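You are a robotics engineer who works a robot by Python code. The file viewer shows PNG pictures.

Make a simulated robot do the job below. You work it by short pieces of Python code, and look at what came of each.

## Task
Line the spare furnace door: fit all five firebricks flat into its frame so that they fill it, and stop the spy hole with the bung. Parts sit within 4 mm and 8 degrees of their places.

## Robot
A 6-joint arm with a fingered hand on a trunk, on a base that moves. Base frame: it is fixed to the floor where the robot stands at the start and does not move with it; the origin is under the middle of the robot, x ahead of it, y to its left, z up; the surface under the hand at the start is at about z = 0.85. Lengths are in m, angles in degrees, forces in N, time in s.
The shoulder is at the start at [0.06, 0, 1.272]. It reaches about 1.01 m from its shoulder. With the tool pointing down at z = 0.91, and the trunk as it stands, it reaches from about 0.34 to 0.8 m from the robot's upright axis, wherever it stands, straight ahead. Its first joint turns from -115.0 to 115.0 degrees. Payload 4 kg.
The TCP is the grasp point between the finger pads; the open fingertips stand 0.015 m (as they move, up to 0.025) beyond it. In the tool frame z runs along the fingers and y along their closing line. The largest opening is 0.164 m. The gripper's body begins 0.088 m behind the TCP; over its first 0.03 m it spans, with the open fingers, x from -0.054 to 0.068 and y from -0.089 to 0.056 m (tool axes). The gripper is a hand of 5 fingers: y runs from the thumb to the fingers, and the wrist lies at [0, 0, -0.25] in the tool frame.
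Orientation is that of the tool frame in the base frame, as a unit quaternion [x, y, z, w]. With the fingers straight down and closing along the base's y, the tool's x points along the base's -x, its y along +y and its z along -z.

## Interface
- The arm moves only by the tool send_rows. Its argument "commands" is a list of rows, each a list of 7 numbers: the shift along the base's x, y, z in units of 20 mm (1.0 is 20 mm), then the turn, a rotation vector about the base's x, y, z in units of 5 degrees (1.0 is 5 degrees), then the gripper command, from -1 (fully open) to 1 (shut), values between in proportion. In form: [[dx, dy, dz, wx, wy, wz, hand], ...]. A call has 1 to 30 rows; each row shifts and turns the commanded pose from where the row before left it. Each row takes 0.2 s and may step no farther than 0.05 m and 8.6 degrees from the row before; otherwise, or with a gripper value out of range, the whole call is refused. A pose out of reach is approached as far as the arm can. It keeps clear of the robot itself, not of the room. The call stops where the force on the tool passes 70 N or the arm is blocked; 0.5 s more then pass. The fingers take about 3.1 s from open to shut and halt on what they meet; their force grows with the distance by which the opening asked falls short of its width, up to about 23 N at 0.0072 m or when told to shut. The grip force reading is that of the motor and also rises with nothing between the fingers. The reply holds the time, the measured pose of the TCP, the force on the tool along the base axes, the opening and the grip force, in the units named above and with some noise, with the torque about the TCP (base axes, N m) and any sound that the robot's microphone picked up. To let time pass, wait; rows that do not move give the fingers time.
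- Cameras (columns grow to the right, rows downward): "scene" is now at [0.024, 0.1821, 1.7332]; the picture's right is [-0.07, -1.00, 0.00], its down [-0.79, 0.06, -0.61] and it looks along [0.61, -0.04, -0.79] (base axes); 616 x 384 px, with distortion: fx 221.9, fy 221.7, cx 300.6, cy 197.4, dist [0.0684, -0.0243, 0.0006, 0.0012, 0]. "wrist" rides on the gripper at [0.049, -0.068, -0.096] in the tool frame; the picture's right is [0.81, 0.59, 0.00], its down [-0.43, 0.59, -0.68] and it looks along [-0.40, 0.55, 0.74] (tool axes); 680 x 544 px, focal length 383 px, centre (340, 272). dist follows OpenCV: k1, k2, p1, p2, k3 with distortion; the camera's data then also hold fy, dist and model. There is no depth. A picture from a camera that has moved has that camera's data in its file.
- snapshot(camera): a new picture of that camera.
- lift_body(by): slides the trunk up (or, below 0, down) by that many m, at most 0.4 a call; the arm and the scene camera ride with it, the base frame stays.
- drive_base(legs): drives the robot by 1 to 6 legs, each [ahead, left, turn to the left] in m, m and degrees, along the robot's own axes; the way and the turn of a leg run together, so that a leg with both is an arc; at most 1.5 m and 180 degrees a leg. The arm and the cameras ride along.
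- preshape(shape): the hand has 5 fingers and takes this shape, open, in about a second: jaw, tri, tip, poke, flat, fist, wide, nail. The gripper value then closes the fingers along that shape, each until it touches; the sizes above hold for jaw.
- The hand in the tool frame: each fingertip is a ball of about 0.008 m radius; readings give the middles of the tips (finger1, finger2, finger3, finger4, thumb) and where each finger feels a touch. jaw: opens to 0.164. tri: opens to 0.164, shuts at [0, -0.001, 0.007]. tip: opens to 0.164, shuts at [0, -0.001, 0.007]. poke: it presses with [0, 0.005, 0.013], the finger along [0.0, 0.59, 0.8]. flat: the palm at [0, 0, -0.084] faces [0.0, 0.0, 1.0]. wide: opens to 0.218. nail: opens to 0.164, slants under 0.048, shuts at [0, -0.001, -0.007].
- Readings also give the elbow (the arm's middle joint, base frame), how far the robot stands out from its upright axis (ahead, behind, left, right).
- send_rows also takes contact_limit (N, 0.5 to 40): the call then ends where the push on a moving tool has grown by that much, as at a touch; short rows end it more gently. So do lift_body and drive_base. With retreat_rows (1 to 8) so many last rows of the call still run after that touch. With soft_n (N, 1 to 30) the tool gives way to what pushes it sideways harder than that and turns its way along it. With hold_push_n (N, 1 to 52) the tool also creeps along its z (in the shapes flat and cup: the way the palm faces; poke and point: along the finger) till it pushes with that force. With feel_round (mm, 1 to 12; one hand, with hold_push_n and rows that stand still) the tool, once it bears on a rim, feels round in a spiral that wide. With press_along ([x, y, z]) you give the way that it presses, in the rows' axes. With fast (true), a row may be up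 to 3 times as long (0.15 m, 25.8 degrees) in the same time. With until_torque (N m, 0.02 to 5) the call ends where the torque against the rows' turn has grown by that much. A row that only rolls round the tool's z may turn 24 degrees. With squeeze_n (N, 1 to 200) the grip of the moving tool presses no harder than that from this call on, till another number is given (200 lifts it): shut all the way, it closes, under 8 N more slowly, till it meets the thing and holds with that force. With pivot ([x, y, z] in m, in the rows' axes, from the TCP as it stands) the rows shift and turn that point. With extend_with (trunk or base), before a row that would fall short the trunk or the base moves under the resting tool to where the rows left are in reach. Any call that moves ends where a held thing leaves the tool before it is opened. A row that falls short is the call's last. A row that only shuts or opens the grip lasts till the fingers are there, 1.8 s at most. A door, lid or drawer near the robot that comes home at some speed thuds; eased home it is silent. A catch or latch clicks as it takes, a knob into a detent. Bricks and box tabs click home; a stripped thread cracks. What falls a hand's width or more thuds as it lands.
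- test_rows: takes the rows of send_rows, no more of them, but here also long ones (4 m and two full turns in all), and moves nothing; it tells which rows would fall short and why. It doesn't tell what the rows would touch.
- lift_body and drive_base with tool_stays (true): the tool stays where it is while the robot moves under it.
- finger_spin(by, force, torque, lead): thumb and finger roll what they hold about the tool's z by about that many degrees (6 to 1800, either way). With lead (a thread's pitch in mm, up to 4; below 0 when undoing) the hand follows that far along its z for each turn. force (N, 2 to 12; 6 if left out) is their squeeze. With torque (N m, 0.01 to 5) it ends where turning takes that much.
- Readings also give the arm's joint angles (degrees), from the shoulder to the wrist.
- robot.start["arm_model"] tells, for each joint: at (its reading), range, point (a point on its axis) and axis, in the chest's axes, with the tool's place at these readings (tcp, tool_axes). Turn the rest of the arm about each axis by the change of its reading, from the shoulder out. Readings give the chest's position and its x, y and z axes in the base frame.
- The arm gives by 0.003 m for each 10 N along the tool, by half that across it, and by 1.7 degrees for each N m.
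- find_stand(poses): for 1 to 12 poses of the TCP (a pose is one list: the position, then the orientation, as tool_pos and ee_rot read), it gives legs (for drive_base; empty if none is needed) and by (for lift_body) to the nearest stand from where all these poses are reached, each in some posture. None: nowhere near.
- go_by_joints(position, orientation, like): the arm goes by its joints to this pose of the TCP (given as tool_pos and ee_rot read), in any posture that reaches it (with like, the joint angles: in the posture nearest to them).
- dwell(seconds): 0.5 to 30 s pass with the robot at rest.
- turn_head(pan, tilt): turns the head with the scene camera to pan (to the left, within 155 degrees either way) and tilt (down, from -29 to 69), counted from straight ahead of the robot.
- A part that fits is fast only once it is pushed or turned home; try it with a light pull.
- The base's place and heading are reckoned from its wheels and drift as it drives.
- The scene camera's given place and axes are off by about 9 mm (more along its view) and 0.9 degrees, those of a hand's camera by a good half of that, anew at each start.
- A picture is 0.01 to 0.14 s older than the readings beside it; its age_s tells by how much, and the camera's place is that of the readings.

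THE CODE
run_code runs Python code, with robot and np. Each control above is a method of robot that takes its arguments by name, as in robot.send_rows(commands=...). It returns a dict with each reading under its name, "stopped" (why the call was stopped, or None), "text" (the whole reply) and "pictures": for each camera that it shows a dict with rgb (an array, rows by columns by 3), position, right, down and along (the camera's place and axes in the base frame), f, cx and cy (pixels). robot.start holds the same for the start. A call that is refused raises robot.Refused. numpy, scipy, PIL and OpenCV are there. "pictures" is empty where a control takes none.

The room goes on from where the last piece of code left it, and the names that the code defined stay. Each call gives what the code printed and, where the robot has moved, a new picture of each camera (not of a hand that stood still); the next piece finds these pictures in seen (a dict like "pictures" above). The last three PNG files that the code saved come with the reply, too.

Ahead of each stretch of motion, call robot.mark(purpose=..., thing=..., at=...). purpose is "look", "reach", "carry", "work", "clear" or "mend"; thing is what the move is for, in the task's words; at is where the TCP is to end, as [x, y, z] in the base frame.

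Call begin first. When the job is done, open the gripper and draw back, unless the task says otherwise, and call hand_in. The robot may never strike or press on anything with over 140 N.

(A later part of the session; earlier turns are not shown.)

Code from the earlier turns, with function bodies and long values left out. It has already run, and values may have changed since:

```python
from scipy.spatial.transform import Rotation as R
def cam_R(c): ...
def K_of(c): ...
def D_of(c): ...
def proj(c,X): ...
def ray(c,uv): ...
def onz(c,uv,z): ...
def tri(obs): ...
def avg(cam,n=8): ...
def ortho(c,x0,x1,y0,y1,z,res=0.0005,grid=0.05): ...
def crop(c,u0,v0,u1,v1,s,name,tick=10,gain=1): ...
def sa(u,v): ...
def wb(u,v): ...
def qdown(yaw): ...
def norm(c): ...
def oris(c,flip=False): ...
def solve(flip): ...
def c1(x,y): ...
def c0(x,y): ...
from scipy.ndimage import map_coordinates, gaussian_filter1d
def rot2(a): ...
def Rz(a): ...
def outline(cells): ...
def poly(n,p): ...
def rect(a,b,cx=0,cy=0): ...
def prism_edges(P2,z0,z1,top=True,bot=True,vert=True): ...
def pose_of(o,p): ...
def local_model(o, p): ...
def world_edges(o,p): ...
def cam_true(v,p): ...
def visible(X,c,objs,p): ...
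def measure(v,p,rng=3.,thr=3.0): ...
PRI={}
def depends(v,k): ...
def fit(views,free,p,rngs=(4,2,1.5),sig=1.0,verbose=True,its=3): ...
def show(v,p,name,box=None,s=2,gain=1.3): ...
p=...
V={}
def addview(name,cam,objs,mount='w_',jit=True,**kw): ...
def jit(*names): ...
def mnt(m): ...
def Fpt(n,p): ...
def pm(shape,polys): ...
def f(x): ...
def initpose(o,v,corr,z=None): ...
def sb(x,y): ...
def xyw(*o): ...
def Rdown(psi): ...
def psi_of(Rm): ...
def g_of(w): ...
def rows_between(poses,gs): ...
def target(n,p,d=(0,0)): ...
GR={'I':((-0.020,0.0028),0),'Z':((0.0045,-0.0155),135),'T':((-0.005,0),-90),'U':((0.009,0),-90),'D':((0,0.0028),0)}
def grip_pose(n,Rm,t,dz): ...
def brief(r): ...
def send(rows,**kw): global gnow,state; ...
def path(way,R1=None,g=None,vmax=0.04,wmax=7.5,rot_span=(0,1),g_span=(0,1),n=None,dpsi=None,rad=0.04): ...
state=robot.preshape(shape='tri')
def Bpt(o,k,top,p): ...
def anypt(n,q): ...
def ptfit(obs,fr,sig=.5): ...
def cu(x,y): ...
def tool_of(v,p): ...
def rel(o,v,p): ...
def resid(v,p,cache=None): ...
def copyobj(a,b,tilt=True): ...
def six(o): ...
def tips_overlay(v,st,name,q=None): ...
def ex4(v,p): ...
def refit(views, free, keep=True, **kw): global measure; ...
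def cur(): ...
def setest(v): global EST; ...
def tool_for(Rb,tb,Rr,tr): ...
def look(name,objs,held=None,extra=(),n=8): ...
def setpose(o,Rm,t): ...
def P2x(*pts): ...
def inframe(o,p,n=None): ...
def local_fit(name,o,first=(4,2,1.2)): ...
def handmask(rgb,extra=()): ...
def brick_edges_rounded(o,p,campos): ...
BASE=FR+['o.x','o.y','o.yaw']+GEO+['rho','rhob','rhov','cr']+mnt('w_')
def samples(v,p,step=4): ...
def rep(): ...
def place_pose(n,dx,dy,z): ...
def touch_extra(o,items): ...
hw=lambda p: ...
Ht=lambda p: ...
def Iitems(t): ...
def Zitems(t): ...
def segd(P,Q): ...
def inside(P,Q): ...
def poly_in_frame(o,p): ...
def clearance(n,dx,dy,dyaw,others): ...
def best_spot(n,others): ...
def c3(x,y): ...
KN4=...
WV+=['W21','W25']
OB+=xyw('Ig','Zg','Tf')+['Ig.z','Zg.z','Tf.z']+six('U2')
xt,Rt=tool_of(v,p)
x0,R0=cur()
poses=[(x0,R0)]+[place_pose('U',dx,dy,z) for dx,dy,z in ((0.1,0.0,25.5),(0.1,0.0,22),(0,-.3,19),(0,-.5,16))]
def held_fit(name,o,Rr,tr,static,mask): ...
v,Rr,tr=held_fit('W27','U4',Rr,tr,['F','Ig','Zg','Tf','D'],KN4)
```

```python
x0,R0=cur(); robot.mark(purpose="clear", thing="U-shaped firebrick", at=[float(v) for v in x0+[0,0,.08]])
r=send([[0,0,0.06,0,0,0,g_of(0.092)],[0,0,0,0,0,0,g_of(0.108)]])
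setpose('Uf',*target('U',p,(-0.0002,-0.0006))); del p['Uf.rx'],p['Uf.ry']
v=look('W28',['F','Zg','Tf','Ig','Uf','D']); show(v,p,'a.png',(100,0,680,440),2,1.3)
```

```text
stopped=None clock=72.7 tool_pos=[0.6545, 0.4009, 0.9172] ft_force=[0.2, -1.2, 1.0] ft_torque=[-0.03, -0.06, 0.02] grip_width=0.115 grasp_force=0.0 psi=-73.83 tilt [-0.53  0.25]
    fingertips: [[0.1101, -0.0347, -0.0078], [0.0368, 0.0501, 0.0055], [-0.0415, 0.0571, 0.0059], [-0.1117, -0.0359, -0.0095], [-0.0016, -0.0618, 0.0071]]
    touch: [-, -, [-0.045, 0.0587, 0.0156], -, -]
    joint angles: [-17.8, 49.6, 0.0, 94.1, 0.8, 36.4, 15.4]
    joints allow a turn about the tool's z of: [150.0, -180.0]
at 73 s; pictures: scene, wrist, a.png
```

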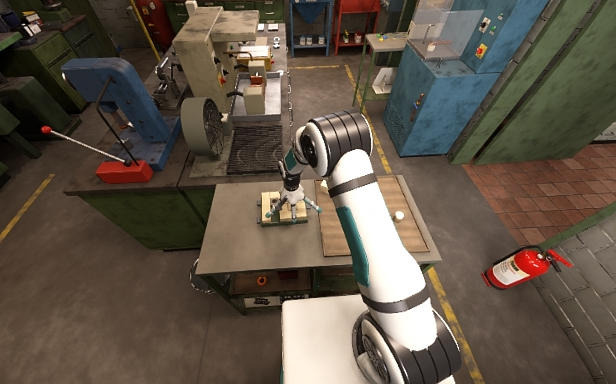

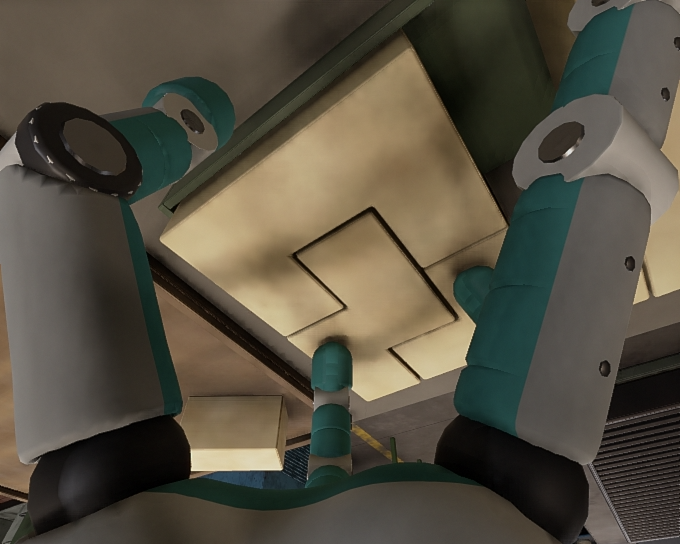

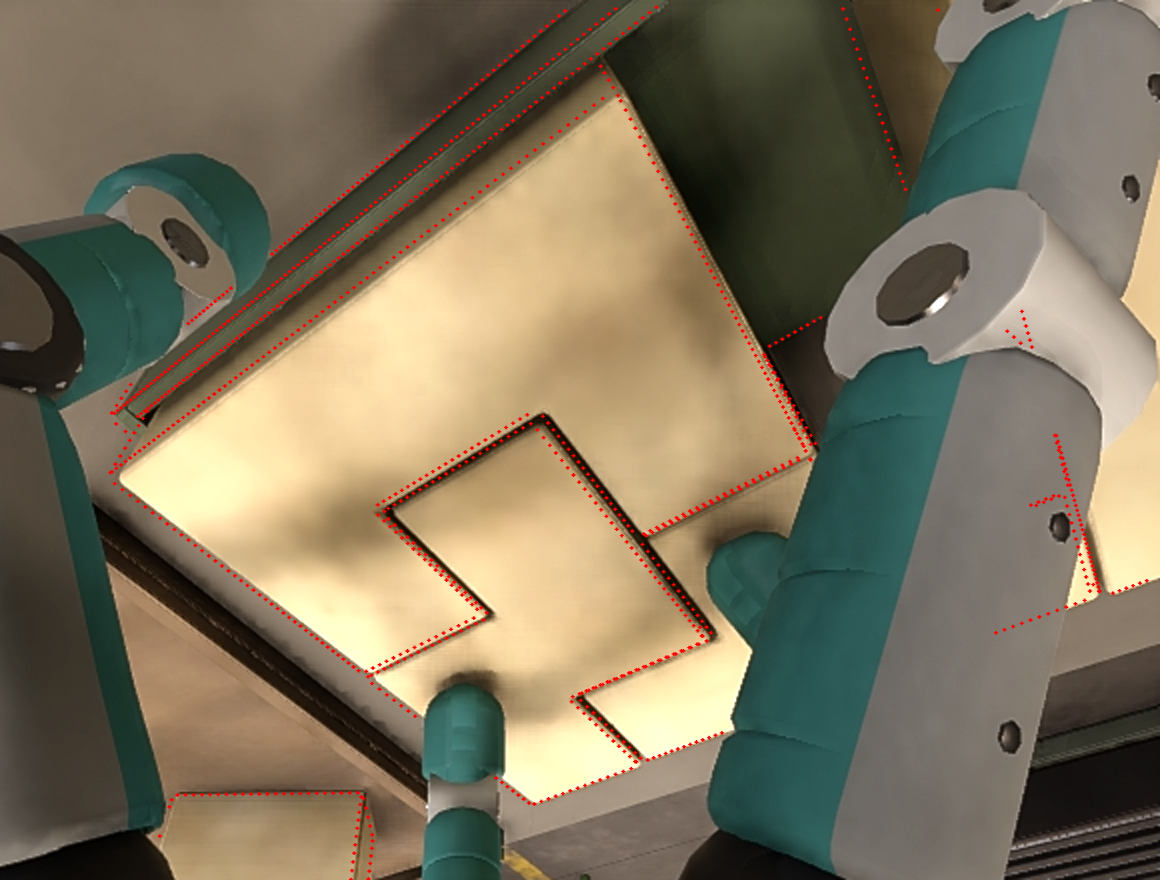

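```python
KN5=[P2x((1020,340),(1080,230),(1220,180),(1360,350),(1310,450),(1300,700),(1150,700),(1100,380)),P2x((280,220),(330,170),(440,280),(380,350),(260,410))]
v['mask']=handmask(v['cam']['rgb'],KN5)
for a in 'xyz': PRI['W28.t'+a]=(0,.0015)
v['objs']=['F','D','Ig']; v['occ']=['Zg','Tf','Uf']; fit([v],jit('W28'),p,rngs=(4,2,1.5),sig=.5,verbose=2)
copyobj('Zg','Zh',False); copyobj('Tf','Th',False)
v['objs']=['F','D','Ig','Zh','Th','Uf']; v['occ']=[]
fit([v],xyw('Uf','Zh','Th'),p,rngs=(3,2,1.5),sig=.5); fit([v],xyw('Uf','Zh','Th')+jit('W28'),p,rngs=(1.5,),sig=.5,verbose=2)
for o in ('Ig','Zh','Th','Uf'): print(o,inframe(o,p))
show(v,p,'b.png',(100,0,680,440),2,1.3); setest('W28')
best_spot('D',['Ig','Uf'])
p['D.yaw']+=180; GR['D']=((0,0),180)
X,ps=grip_pose('D',*pose_of('D',p),-0.0015); x0,R0=cur(); print(X,ps)
robot.mark(purpose="reach", thing="small firebrick", at=[float(q) for q in X])
r=send(path([x0+[0,0,0.07],X+[0,0,0.08]],Rdown(ps),g=g_of(0.08),rot_span=(.15,.95),g_span=(.3,.9),rad=0.05))
v=look('W29',['D']); show(v,p,'a.png',s=2,gain=1)
```

```text
W28.tx=-0.0008(0.0001)  W28.ty=0.0002(0.0002)  W28.tz=-0.0003(0.0002)  W28.rx=-0.1051(0.0348)  W28.ry=-0.1503(0.0402)  W28.rz=-0.0923(0.0235)
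W28 n=381 med=0.19
Uf.x=0.6505(0.0000)  Uf.y=0.4001(0.0000)  Uf.yaw=16.5417(0.0370)  Zh.x=0.7175(0.0001)  Zh.y=0.3984(0.0001)  Zh.yaw=16.7272(0.0853)  Th.x=0.7275(0.0001)  Th.y=0.4650(0.0001)  Th.yaw=16.4831(0.1355)
W28 n=868 med=0.20
Uf.x=0.6506(0.0000)  Uf.y=0.4001(0.0001)  Uf.yaw=16.5107(0.0426)  Zh.x=0.7177(0.0001)  Zh.y=0.3983(0.0001)  Zh.yaw=16.7085(0.0911)  Th.x=0.7277(0.0001)  Th.y=0.4650(0.0001)  Th.yaw=16.4382(0.1295)  W28.tx=-0.0007(0.0001)  W28.ty=0.0002(0.0001)  W28.tz=0.0002(0.0001)  W28.rx=-0.1031(0.0320)  W28.ry=-0.0840(0.0311)  W28.rz=-0.0998(0.0232)
W28 n=871 med=0.20
Ig (array([-0.02, -1.39, -0.  ]), array([0.  , 0.  , 0.51]))
Zh (array([ 0.52, -0.72,  0.  ]), array([0.  , 0.  , 0.45]))
Th (array([-1.21,  0.53,  0.01]), array([0.  , 0.  , 0.18]))
Uf (array([ 0.51, -0.19,  0.  ]), array([0.  , 0.  , 0.26]))
best (np.float64(0.75), np.float64(0.75), np.float64(-1.0), 0.3) {'wall': 2.0, 'spy': 0.82, 'Ig': 0.79, 'Uf': 0.81}
[0.8271 0.253  0.9027] -108.37255867010171
stopped=None clock=75.4 tool_pos=[0.8259, 0.2512, 0.9818] ft_force=[0.2, -0.6, 0.8] ft_torque=[-0.01, 0.03, 0.02] grip_width=0.079 grasp_force=0.1 psi=-108.23 tilt [ 0.13 -0.19]
    fingertips: [[0.1122, -0.0371, -0.01], [0.0294, 0.0381, 0.0075], [-0.0279, 0.0382, 0.0069], [-0.1078, -0.0352, -0.006], [0.0007, -0.0483, 0.0072]]
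    joint angles: [1.0, 55.7, 0.0, 70.0, -0.1, 54.1, 31.8]
    joints allow a turn about the tool's z of: [140.0, -200.0]
at 75 s; pictures: scene, wrist, b.png, a.png
```

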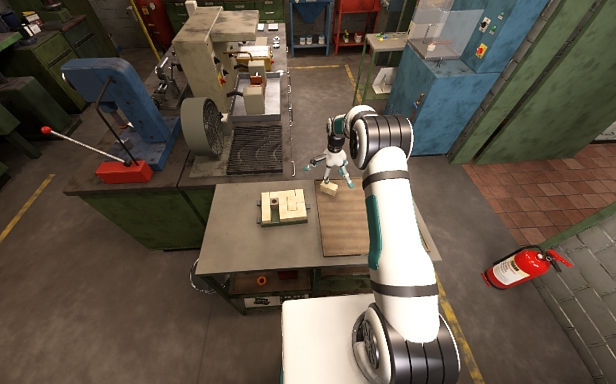

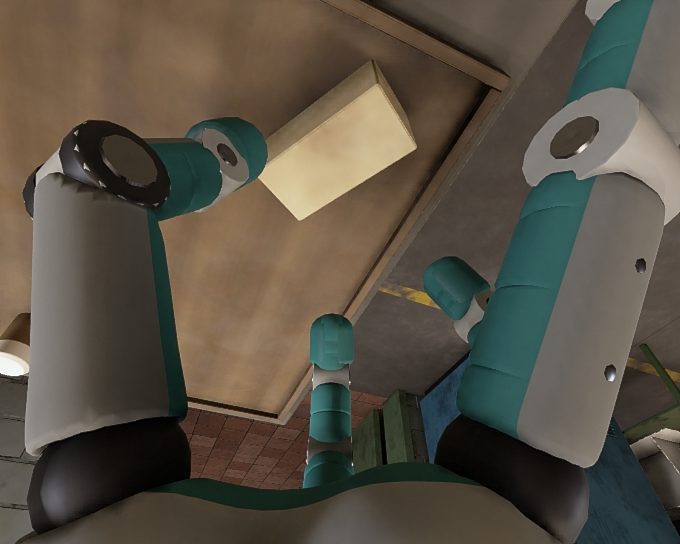

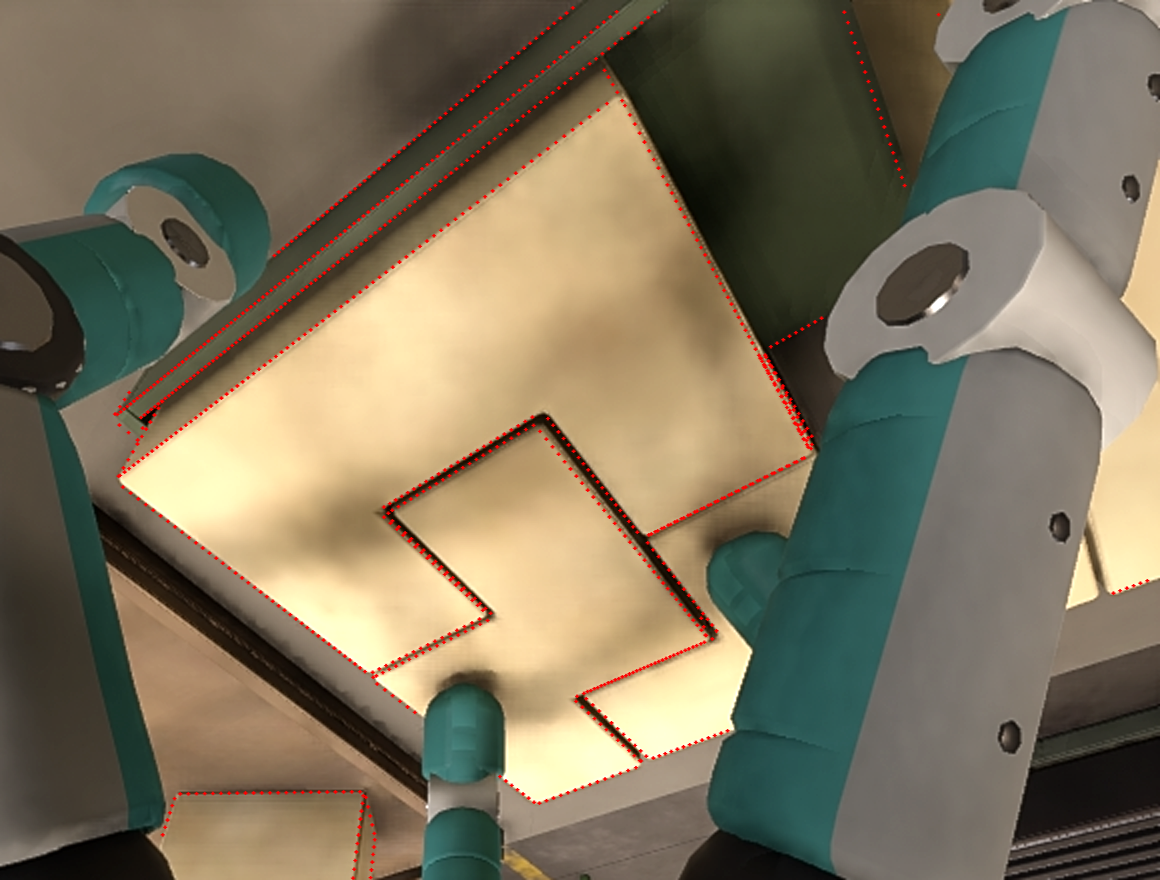

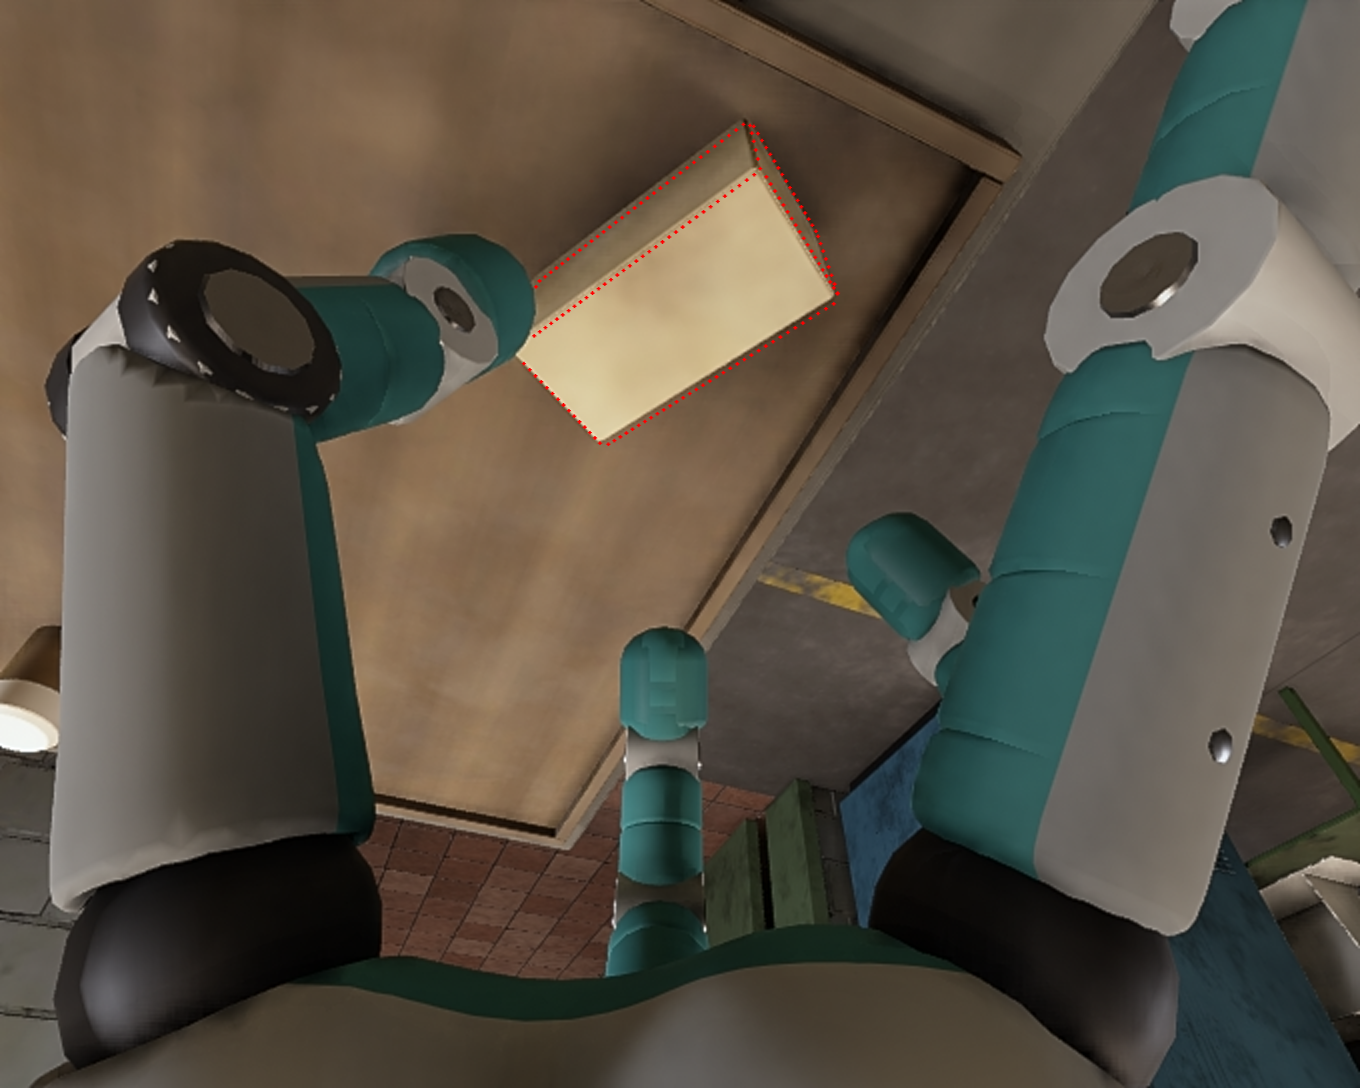

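```python
fit([v],jit('W29'),p,rngs=(4,2,1.5),sig=.5,verbose=2)
setest('W29'); X,ps=grip_pose('D',*pose_of('D',p),-0.0015); print(X,ps,cur()[0])
r=send(path([X+[0,0,0.035],X],Rdown(ps),g=g_of(0.072),vmax=0.02,rot_span=(0,.6)))
v=look('W30',['D']); fit([v],jit('W30'),p,rngs=(6,3,1.5),sig=.5,verbose=2); setest('W30')
Rr,tr=rel('D',v,p); e=Rr.T@(-tr)-[0,0,p['H']]; print('TCP in brick',e,R.from_matrix(Rr@Rdown(GR['D'][1])).as_rotvec(degrees=True)); show(v,p,'a.png',s=2,gain=1)
if np.abs(e-[0,0,-0.0015]).max()<0.0018:
    r=send([[0,0,0,0,0,0,1.0],[0,0,0,0,0,0,1.0]])
    copyobj('D','D1'); v=look('W31',['D1']); PRI['D1.rx']=(0,1);PRI['D1.ry']=(0,1)
    fit([v],six('D1'),p,rngs=(7,4,2,1.5),sig=.5,verbose=2); setest('W31'); Rr,tr=rel('D1',v,p)
    print('TCP in brick',Rr.T@(-tr)-[0,0,p['H']],R.from_matrix(Rr@Rdown(GR['D'][1])).as_rotvec(degrees=True)); show(v,p,'a.png',s=2,gain=1)
    for t in state.get('touch',[]):
        if t is not None: print(Rr.T@(np.array(t)-tr))
```

```text
W29.tx=0.0013(0.0002)  W29.ty=0.0001(0.0003)  W29.tz=0.0006(0.0002)  W29.rx=-0.0722(0.0634)  W29.ry=-0.0300(0.0616)  W29.rz=0.1342(0.0577)
W29 n=163 med=0.07
[0.8271 0.253  0.9027] -108.37255867010171 [0.8284 0.2516 0.9821]
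stopped=None clock=76.9 tool_pos=[0.8244, 0.2522, 0.9015] ft_force=[0.1, 0.8, -0.1] ft_torque=[0.03, -0.03, -0.03] grip_width=0.0721 grasp_force=0.1 psi=-108.64 tilt [0.05 0.32]
    fingertips: [[0.1122, -0.0371, -0.01], [0.026, 0.0353, 0.0074], [-0.0267, 0.0358, 0.0064], [-0.1095, -0.0347, -0.0075], [0.0, -0.0443, 0.0064]]
    joint angles: [1.0, 64.1, 0.0, 67.2, 0.4, 48.5, 31.9]
    joints allow a turn about the tool's z of: [140.0, -200.0]
W30.tx=0.0006(0.0001)  W30.ty=-0.0009(0.0001)  W30.tz=-0.0005(0.0001)  W30.rx=-0.0525(0.0523)  W30.ry=0.1064(0.0529)  W30.rz=0.1368(0.0488)
W30 n=236 med=0.07
TCP in brick [-0.0002 -0.0006 -0.0022] [-0.1101 -0.1791 -0.297 ]
stopped=None clock=79.1 tool_pos=[0.8256, 0.2535, 0.9017] ft_force=[0.1, 0.1, 0.8] ft_torque=[0.0, -0.02, 0.0] grip_width=0.0422 grasp_force=23.3 psi=-108.64 tilt [0.05 0.32]
    mean force: [0.03, 0.05, 0.11]
    fingertips: [[0.0995, -0.0332, -0.0003], [0.0148, 0.023, 0.005], [-0.0152, 0.0228, 0.0069], [-0.0989, -0.0324, 0.0004], [-0.0003, -0.0251, 0.0053]]
    touch: [-, [0.0153, 0.0179, 0.0044], [-0.0154, 0.0177, 0.006], -, [0.0003, -0.022, 0.0049]]
    joint angles: [1.0, 64.0, 0.0, 67.3, 0.4, 48.4, 31.9]
    joints allow a turn about the tool's z of: [140.0, -200.0]
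D1.x=0.8241(0.0001)  D1.y=0.2542(0.0001)  D1.z=0.8608(0.0001)  D1.yaw=71.0503(0.0921)  D1.rx=0.0293(0.0839)  D1.ry=1.9371(0.1005)
W31 n=193 med=0.17
TCP in brick [ 0.0002 -0.0011 -0.003 ] [ 1.8151 -0.8598  0.1447]
[ 0.0156 -0.0191  0.0381]
[-0.0151 -0.019   0.0361]
[0.0005 0.0208 0.0361]
at 79 s; pictures: scene, wrist, a.png
```

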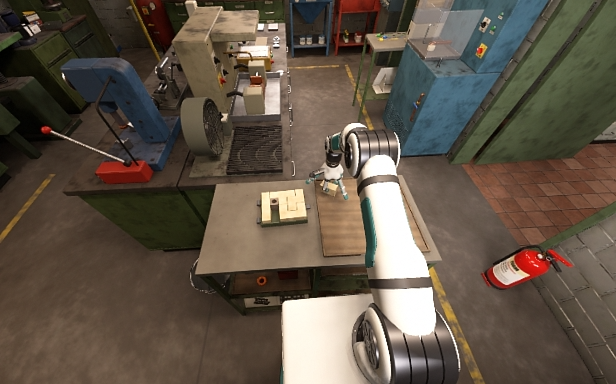

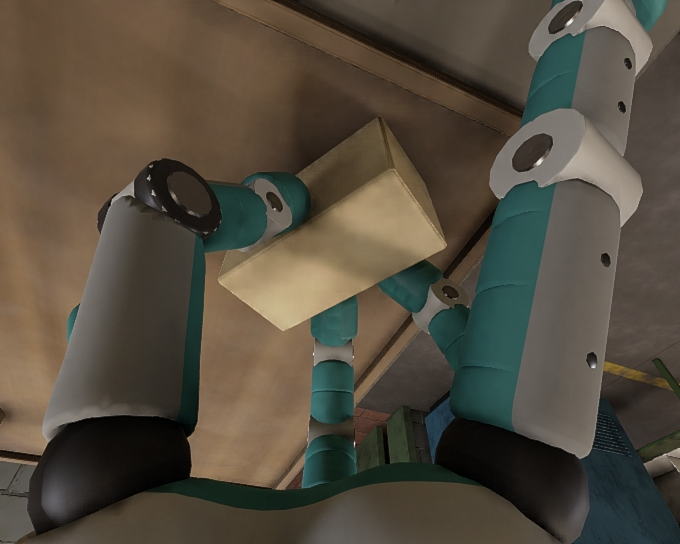

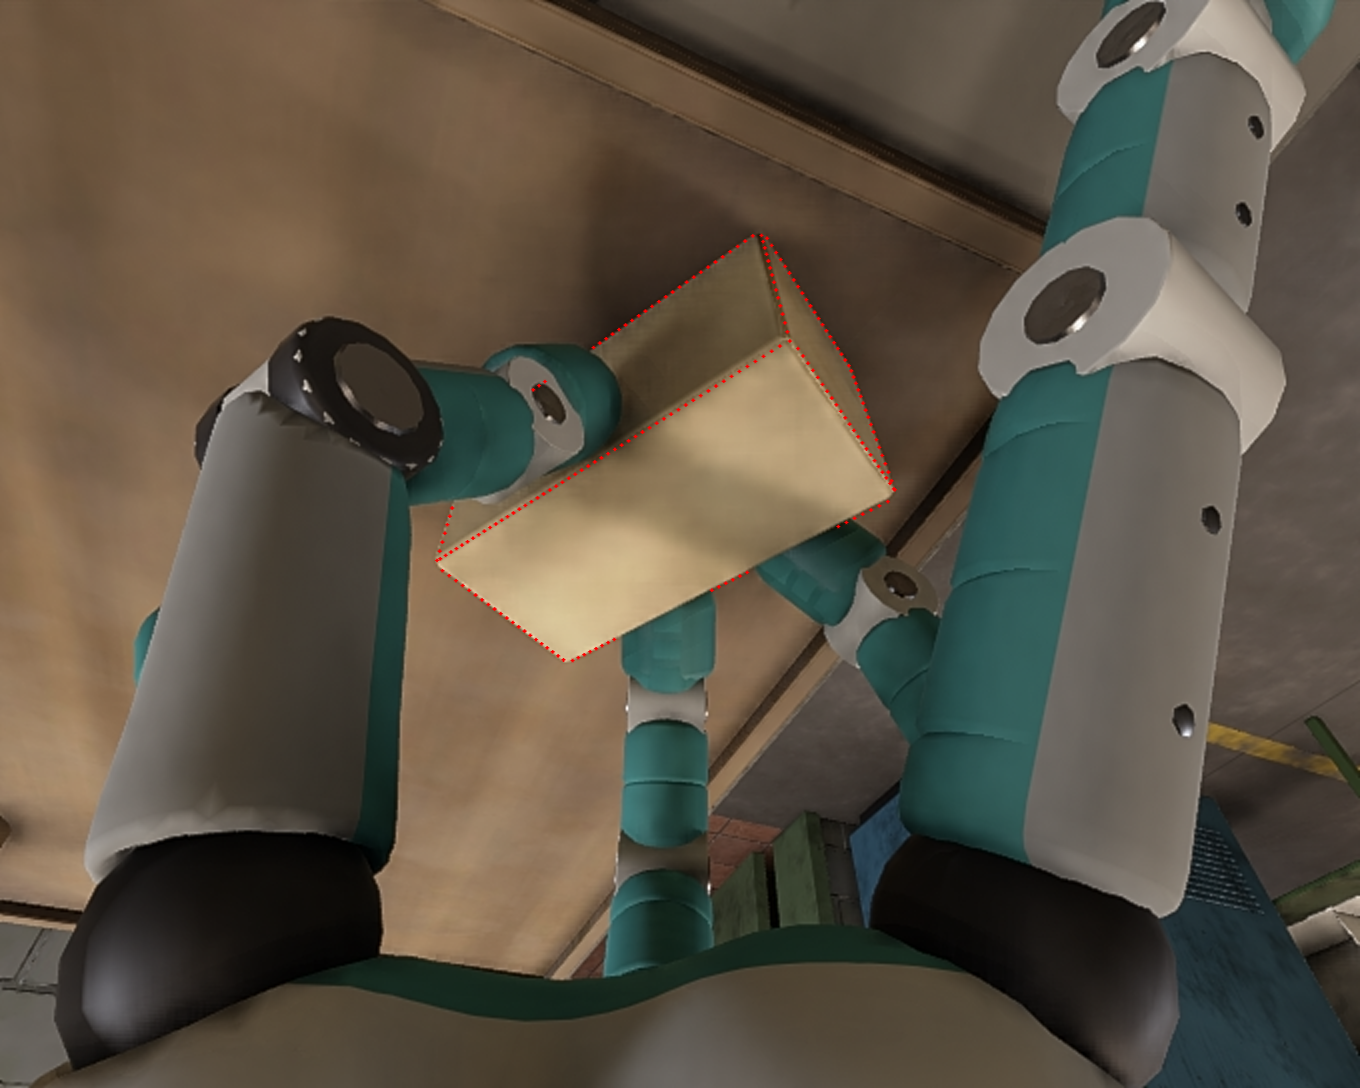

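```python
X,Rt=place_pose('D',0,-1.0,0); x0,R0=cur(); print(X,psi_of(Rt))
robot.mark(purpose="carry", thing="small firebrick", at=[float(q) for q in X+[0,0,.018]])
r=send(path([x0+[0,0,0.075],[X[0],X[1],x0[2]+0.072],X+[0,0,0.053]],Rt,vmax=0.035,rot_span=(.12,.9),rad=0.03)+[[0,0,0,0,0,0,1.]])
v=look('W32',['F','Ig','Zh','Th','Uf','D2'],('D2',Rr,tr)); show(v,p,'a.png',s=2,gain=1.1)
```

```text
[0.6322 0.4761 0.8982] -163.6143907313061
stopped=None clock=82.1 tool_pos=[0.6294, 0.4743, 0.952] ft_force=[0.8, 0.1, -0.7] ft_torque=[0.01, 0.0, 0.02] grip_width=0.0421 grasp_force=22.8 psi=-163.33 tilt [ 1.04 -1.58]
    fingertips: [[0.0987, -0.0321, 0.0008], [0.0148, 0.023, 0.005], [-0.0165, 0.0223, 0.0051], [-0.0893, -0.0289, 0.0052], [-0.0002, -0.0257, 0.006]]
    touch: [-, [0.0145, 0.0165, 0.0054], [-0.017, 0.0171, 0.005], -, [0.0004, -0.021, 0.006]]
    joint angles: [-26.2, 48.2, 0.0, 89.9, -2.8, 42.0, 116.2]
    joints allow a turn about the tool's z of: [50.0, -290.0]
at 82 s; pictures: scene, wrist, a.png
```

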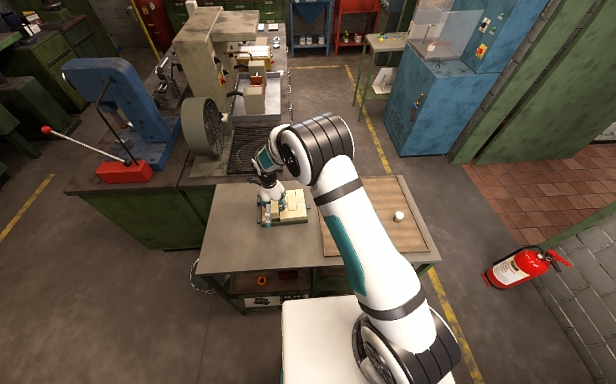

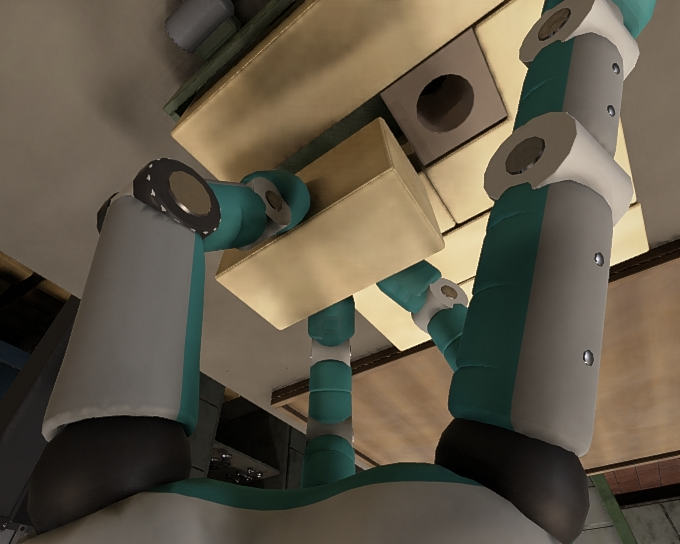

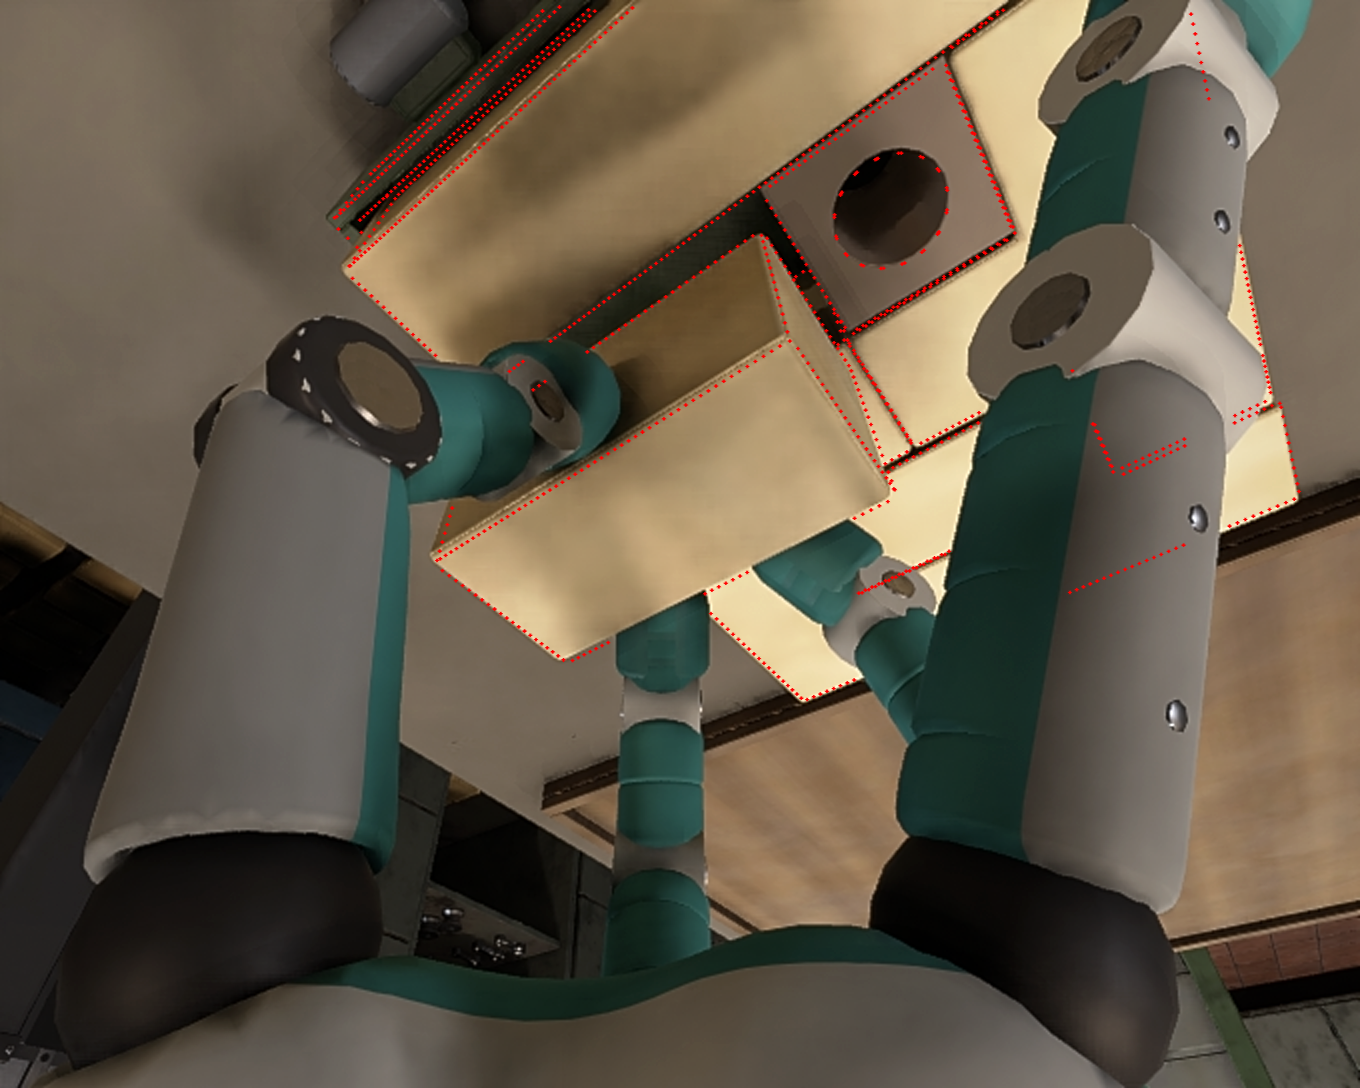

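```python
KN6=[P2x((960,360),(1000,270),(1070,225),(1150,215),(1235,330),(1275,390),(1230,460),(1210,700),(940,700)),P2x((190,420),(280,325),(350,310),(440,380),(445,450),(400,500)),P2x((485,355),(540,350),(590,450),(480,505)),P2x((1030,120),(1090,0),(1220,0),(1285,100),(1240,180)),P2x((820,630),(865,555),(920,555),(945,610),(860,675))]
v['mask']=handmask(v['cam']['rgb'],KN6)
ST=['F','Ig','Zh','Th','Uf']
v['objs']=['D2']; v['occ']=ST; fit([v],six('D2'),p,rngs=(4,2,1.5),sig=.5); Rr,tr=rel('D2',v,p)
for a in 'xyz': PRI['W32.t'+a]=(0,.0015)
v['objs']=['F']; v['occ']=ST[1:]+['D2']; fit([v],jit('W32'),p,rngs=(3,2,1.2),sig=.5,verbose=2)
xt,Rt=tool_of(v,p); setpose('D2',Rt@Rr,xt+Rt@tr)
copyobj('Ig','Ih',False); ST=['F','Ih','Zh','Th','Uf']; v['objs']=ST+['D2']; v['occ']=[]
fit([v],xyw(*ST[1:]),p,rngs=(2,1.5),sig=.5,verbose=False); fit([v],xyw(*ST[1:])+jit('W32')+six('D2'),p,rngs=(1.5,1.2),sig=.5,verbose=2)
for o in ST[1:]+['D2']: print(o,inframe(o,p))
best_spot('D',['Ih','Uf']); print(poly_in_frame('Ih',p)*1000,poly_in_frame('Uf',p)[[6,7]]*1000)
show(v,p,'a.png',(150,0,540,360),4,1.1)
```

```text
D2.x=0.6309(0.0000)  D2.y=0.4759(0.0001)  D2.z=0.9114(0.0001)  D2.yaw=15.5532(0.0928)  D2.rx=-0.3602(0.0920)  D2.ry=-0.0616(0.0876)
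W32 n=186 med=0.19
W32.tx=0.0003(0.0002)  W32.ty=-0.0012(0.0002)  W32.tz=-0.0003(0.0002)  W32.rx=0.1041(0.0721)  W32.ry=0.0268(0.0762)  W32.rz=-0.1580(0.0509)
W32 n=187 med=0.21
Ih.x=0.6590(0.0001)  Ih.y=0.5261(0.0000)  Ih.yaw=16.4251(0.0439)  Zh.x=0.7175(0.0002)  Zh.y=0.3974(0.0002)  Zh.yaw=15.7837(0.1963)  Th.x=0.7275(0.0001)  Th.y=0.4654(0.0001)  Th.yaw=16.5213(0.0832)  Uf.x=0.6506(0.0001)  Uf.y=0.3994(0.0002)  Uf.yaw=15.8907(0.1175)  W32.tx=0.0001(0.0002)  W32.ty=-0.0012(0.0001)  W32.tz=-0.0010(0.0001)  W32.rx=-0.0104(0.0466)  W32.ry=-0.0385(0.0600)  W32.rz=-0.0083(0.0363)  D2.x=0.6311(0.0001)  D2.y=0.4747(0.0001)  D2.z=0.9104(0.0002)  D2.yaw=15.5558(0.1047)  D2.rx=-0.3645(0.1069)  D2.ry=-0.1123(0.1075)
W32 n=765 med=0.13
Ih (array([-0.07, -1.56, -0.  ]), array([0.  , 0.  , 0.17]))
Zh (array([ 0.01, -1.53,  0.  ]), array([ 0.  ,  0.  , -0.47]))
Th (array([-1.35,  0.95,  0.01]), array([0.  , 0.  , 0.27]))
Uf (array([ 0.3 , -0.89,  0.  ]), array([ 0.  ,  0.  , -0.36]))
D2 (array([-1.25, -3.1 , 53.9 ]), array([-0.38, -0.01, -0.7 ]))
best (np.float64(1.0750000000000002), np.float64(0.0), np.float64(-1.25), 0) {'wall': 1.35, 'spy': 1.66, 'Ih': 1.13, 'Uf': 1.1}
[[-79.1491  59.0242]
 [ 79.1167  59.4952]
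 [ 79.0027  97.8042]
 [-79.2632  97.3331]] [[ -0.1638  17.987 ]
 [-78.4572  18.4841]]
at 82 s; pictures: a.png
```

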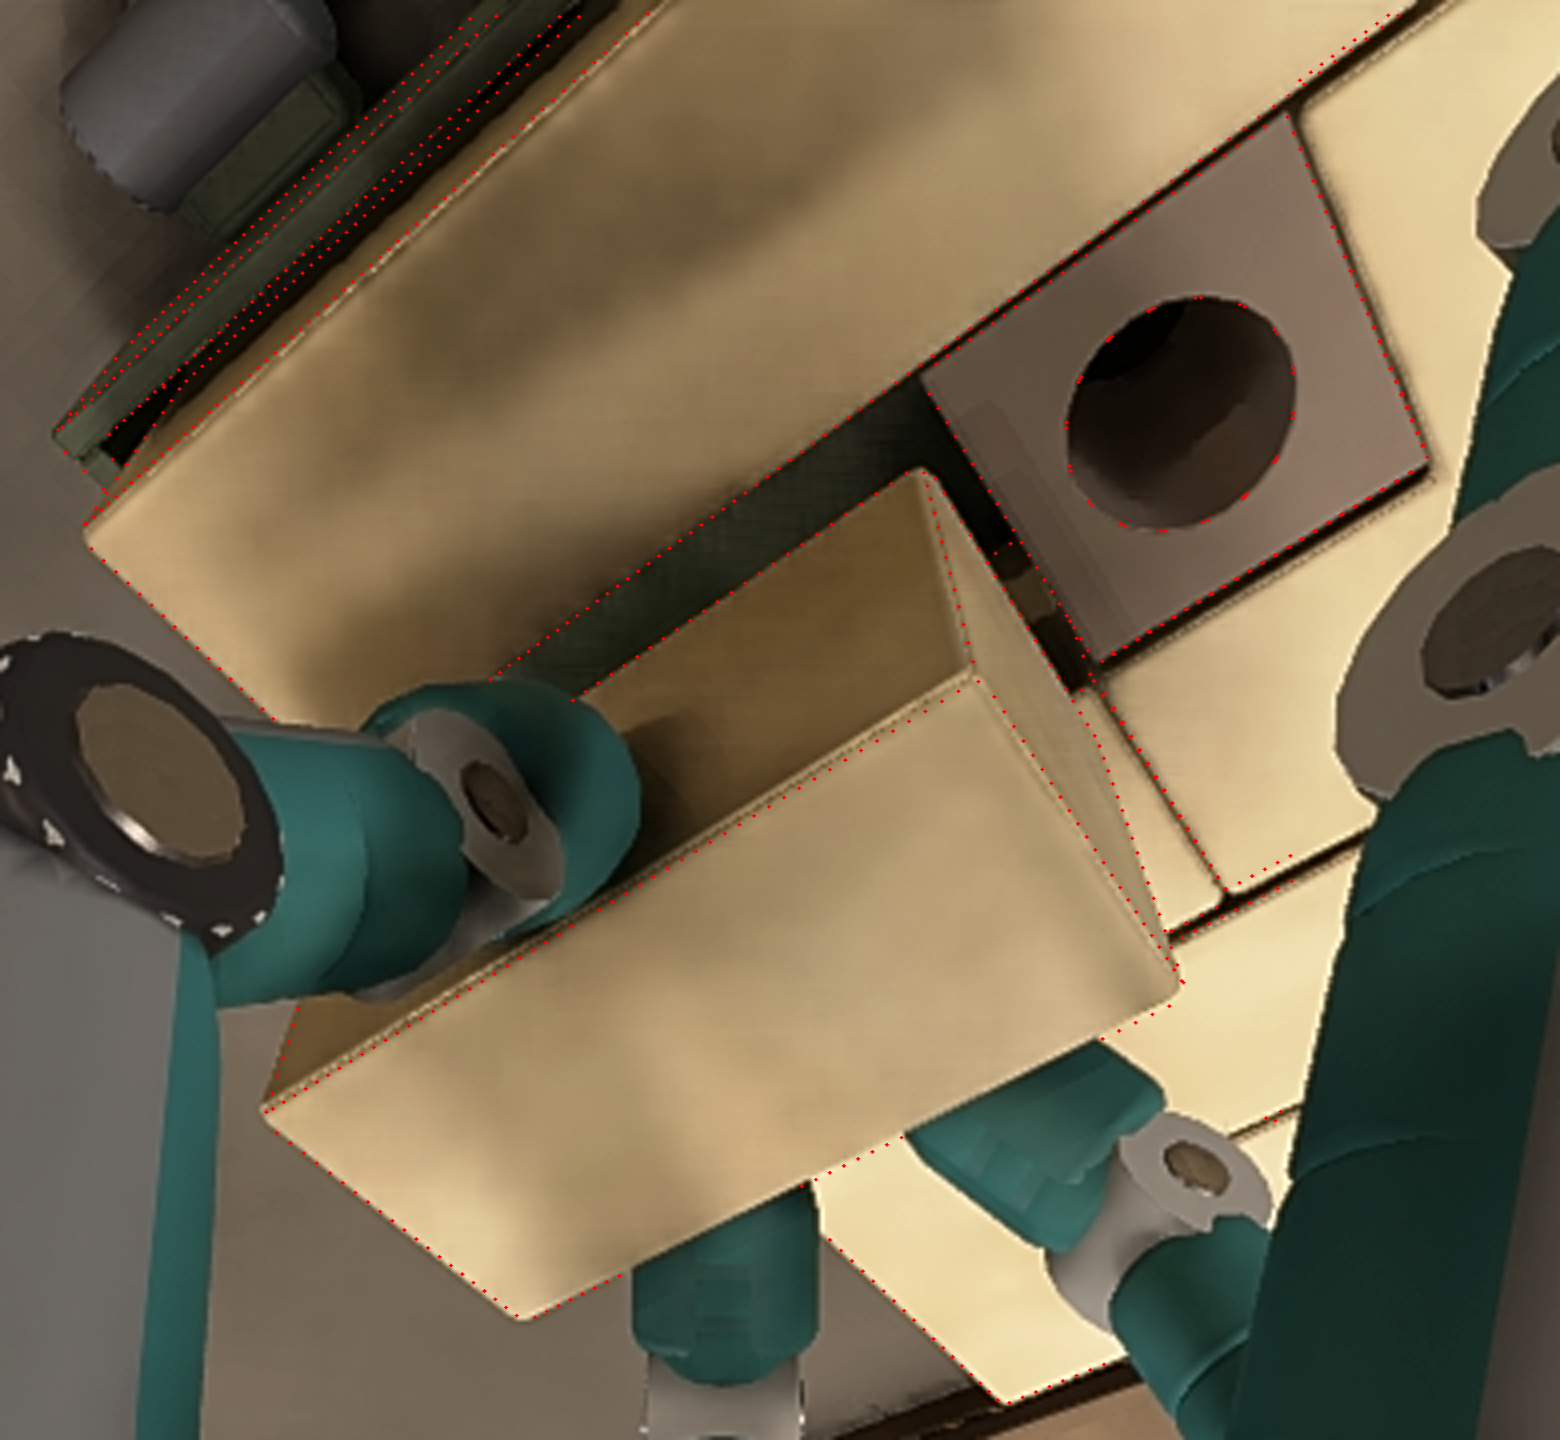

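```python
def measure(v,p,rng=3.,thr=3.0):
    if 'f32' not in v: v['f32']=v['cam']['rgb'].astype(np.float32)
    im=v['f32']; res=[]; s=np.arange(-rng-2,rng+2.01,.25); c=cam_true(v,p)
    for o,ei,tt,u,d in samples(v,p,v.get('step',4)):
        n=np.c_[-d[:,1],d[:,0]]; prof=[]
        for a in (-1.5,0,1.5):
            q=u[:,None,:]+n[:,None,:]*s[None,:,None]+d[:,None,:]*a
            prof.append(np.stack([map_coordinates(im[...,k],[q[...,1],q[...,0]],order=1,mode='nearest') for k in range(3)],-1))
        G=[gaussian_filter1d(x,2.4,axis=1,order=1)*4 for x in prof]; Gm=np.mean(G,0)
        g=np.linalg.norm(Gm,axis=2)/1.73
        pk=(g[:,1:-1]>=g[:,:-2])&(g[:,1:-1]>g[:,2:])&(np.abs(s[1:-1])<=rng)&(g[:,1:-1]>thr)
        if o[0] in 'UITZD':
            cre=brick_edges_rounded(o,p,c['position'])[1][ei]<1
            if o in v.get('pol',()): pk&=~((ei%3==0)[:,None]&(Gm.sum(2)[:,1:-1]>0))
            if v.get('nocrease'): pk&=~cre[:,None]
        sc=np.where(pk,np.sqrt(g[:,1:-1])*np.exp(-.5*(s[1:-1]/(rng*.7))**2),0); k=sc.argmax(1)+1; ar=np.arange(len(u)); ok=sc.max(1)>0
        dif=np.linalg.norm(G[0][ar,k]-G[2][ar,k],axis=1)/1.73; ok&=dif<0.6*g[ar,k]+1
        den=g[ar,k-1]-2*g[ar,k]+g[ar,k+1]; off=s[k]+.25*.5*(g[ar,k-1]-g[ar,k+1])/np.where(np.abs(den)<1e-9,-1,den)
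        w=np.clip(g[ar,k]/10,0.3,1)
        if ok.any(): res.append((o,ei[ok],tt[ok],(u+n*off[:,None])[ok],n[ok],w[ok]))
    return res
v=V['W32']; v['nocrease']=True; v['pol']=ST[1:]
v['objs']=['D2']; v['occ']=ST; fit([v],six('D2'),p,rngs=(5,3.5,2,1.5),sig=.5)
Rr,tr=rel('D2',v,p); print('TCP in brick',Rr.T@(-tr)-[0,0,p['H']],R.from_matrix(Rr@Rdown(GR['D'][1])).as_rotvec(degrees=True))
v['objs']=ST+['D2']; v['occ']=[]
for o,src in (('Zh','Zg'),('Th','Tf')): copyobj(src,o,False)
fit([v],xyw(*ST[1:]),p,rngs=(4,2.5,1.5),sig=.5,verbose=False); fit([v],xyw(*ST[1:])+jit('W32')+six('D2'),p,rngs=(2,1.5),sig=.5,verbose=2)
for o in ST[1:]+['D2']: print(o,inframe(o,p))
print(poly_in_frame('Ih',p)*1000,poly_in_frame('Uf',p)[[6,7]]*1000)
v8=V['W28']; v8['pol']=ST[1:]; v8['nocrease']=False; v8['objs']=['F','D','Ih','Zh','Th','Uf']
fit([v8],jit('W28'),p,rngs=(3,2),sig=.5,verbose=2)
fit([v,v8],xyw(*ST[1:])+jit('W32','W28')+six('D2'),p,rngs=(2,1.5),sig=.5,verbose=False)
for o in ST[1:]+['D2']: print(o,inframe(o,p))
print(poly_in_frame('Ih',p)*1000,poly_in_frame('Uf',p)[[6,7]]*1000); best_spot('D',['Ih','Uf'])
show(v,p,'a.png',(150,0,540,360),4,1.1); show(v8,p,'b.png',(150,0,680,440),3,1.3)
```

```text
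D2.x=0.6312(0.0001)  D2.y=0.4745(0.0001)  D2.z=0.9105(0.0001)  D2.yaw=15.7352(0.1532)  D2.rx=-2.0241(0.1995)  D2.ry=-0.4341(0.1905)
W32 n=104 med=0.10
TCP in brick [ 0.0005 -0.0025 -0.0029] [-0.2505 -0.9215  0.728 ]
Ih.x=0.6591(0.0001)  Ih.y=0.5262(0.0000)  Ih.yaw=16.3830(0.0473)  Zh.x=0.7174(0.0002)  Zh.y=0.3975(0.0002)  Zh.yaw=15.8330(0.2200)  Th.x=0.7283(0.0001)  Th.y=0.4635(0.0002)  Th.yaw=16.0210(0.1585)  Uf.x=0.6504(0.0001)  Uf.y=0.3992(0.0002)  Uf.yaw=16.3065(0.1811)  W32.tx=0.0002(0.0002)  W32.ty=-0.0012(0.0001)  W32.tz=-0.0011(0.0001)  W32.rx=-0.0108(0.0479)  W32.ry=-0.0133(0.0605)  W32.rz=0.0114(0.0353)  D2.x=0.6312(0.0001)  D2.y=0.4744(0.0001)  D2.z=0.9104(0.0001)  D2.yaw=15.7553(0.1571)  D2.rx=-2.0243(0.2052)  D2.ry=-0.4096(0.1999)
W32 n=582 med=0.10
Ih (array([-0.04, -1.54, -0.  ]), array([0.  , 0.  , 0.13]))
Zh (array([-0.01, -1.42,  0.  ]), array([ 0.  ,  0.  , -0.42]))
Th (array([-1.12, -1.04,  0.01]), array([ 0.  ,  0.  , -0.23]))
Uf (array([ 0.12, -1.02,  0.  ]), array([0.  , 0.  , 0.05]))
D2 (array([-1.25, -3.42, 53.97]), array([-2.06,  0.16, -0.5 ]))
[[-79.1322  59.0956]
 [ 79.134   59.4504]
 [ 79.0481  97.7595]
 [-79.218   97.4047]] [[ -0.7681  18.177 ]
 [-79.063   18.106 ]]
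W28.tx=-0.0008(0.0001)  W28.ty=-0.0006(0.0001)  W28.tz=-0.0006(0.0001)  W28.rx=-0.0645(0.0266)  W28.ry=-0.2468(0.0249)  W28.rz=-0.1570(0.0166)
W28 n=875 med=0.30
Ih (array([-0.06, -1.51, -0.  ]), array([0.  , 0.  , 0.18]))
Zh (array([ 0.32, -1.26,  0.  ]), array([ 0.  ,  0.  , -0.26]))
Th (array([-0.92, -0.75,  0.01]), array([ 0.  ,  0.  , -0.14]))
Uf (array([ 0.49, -1.37,  0.  ]), array([0.  , 0.  , 0.31]))
D2 (array([-1.21, -3.47, 53.99]), array([-2.01,  0.09, -0.38]))
[[-79.1365  59.0651]
 [ 79.1293  59.5523]
 [ 79.0114  97.8612]
 [-79.2544  97.374 ]] [[ -0.6698  18.0119]
 [-78.9636  17.5934]]
best (np.float64(1.29), np.float64(0.0), np.float64(-1.5), 0) {'wall': 1.35, 'spy': 1.66, 'Ih': 1.42, 'Uf': 1.32}
at 82 s; pictures: a.png, b.png
```

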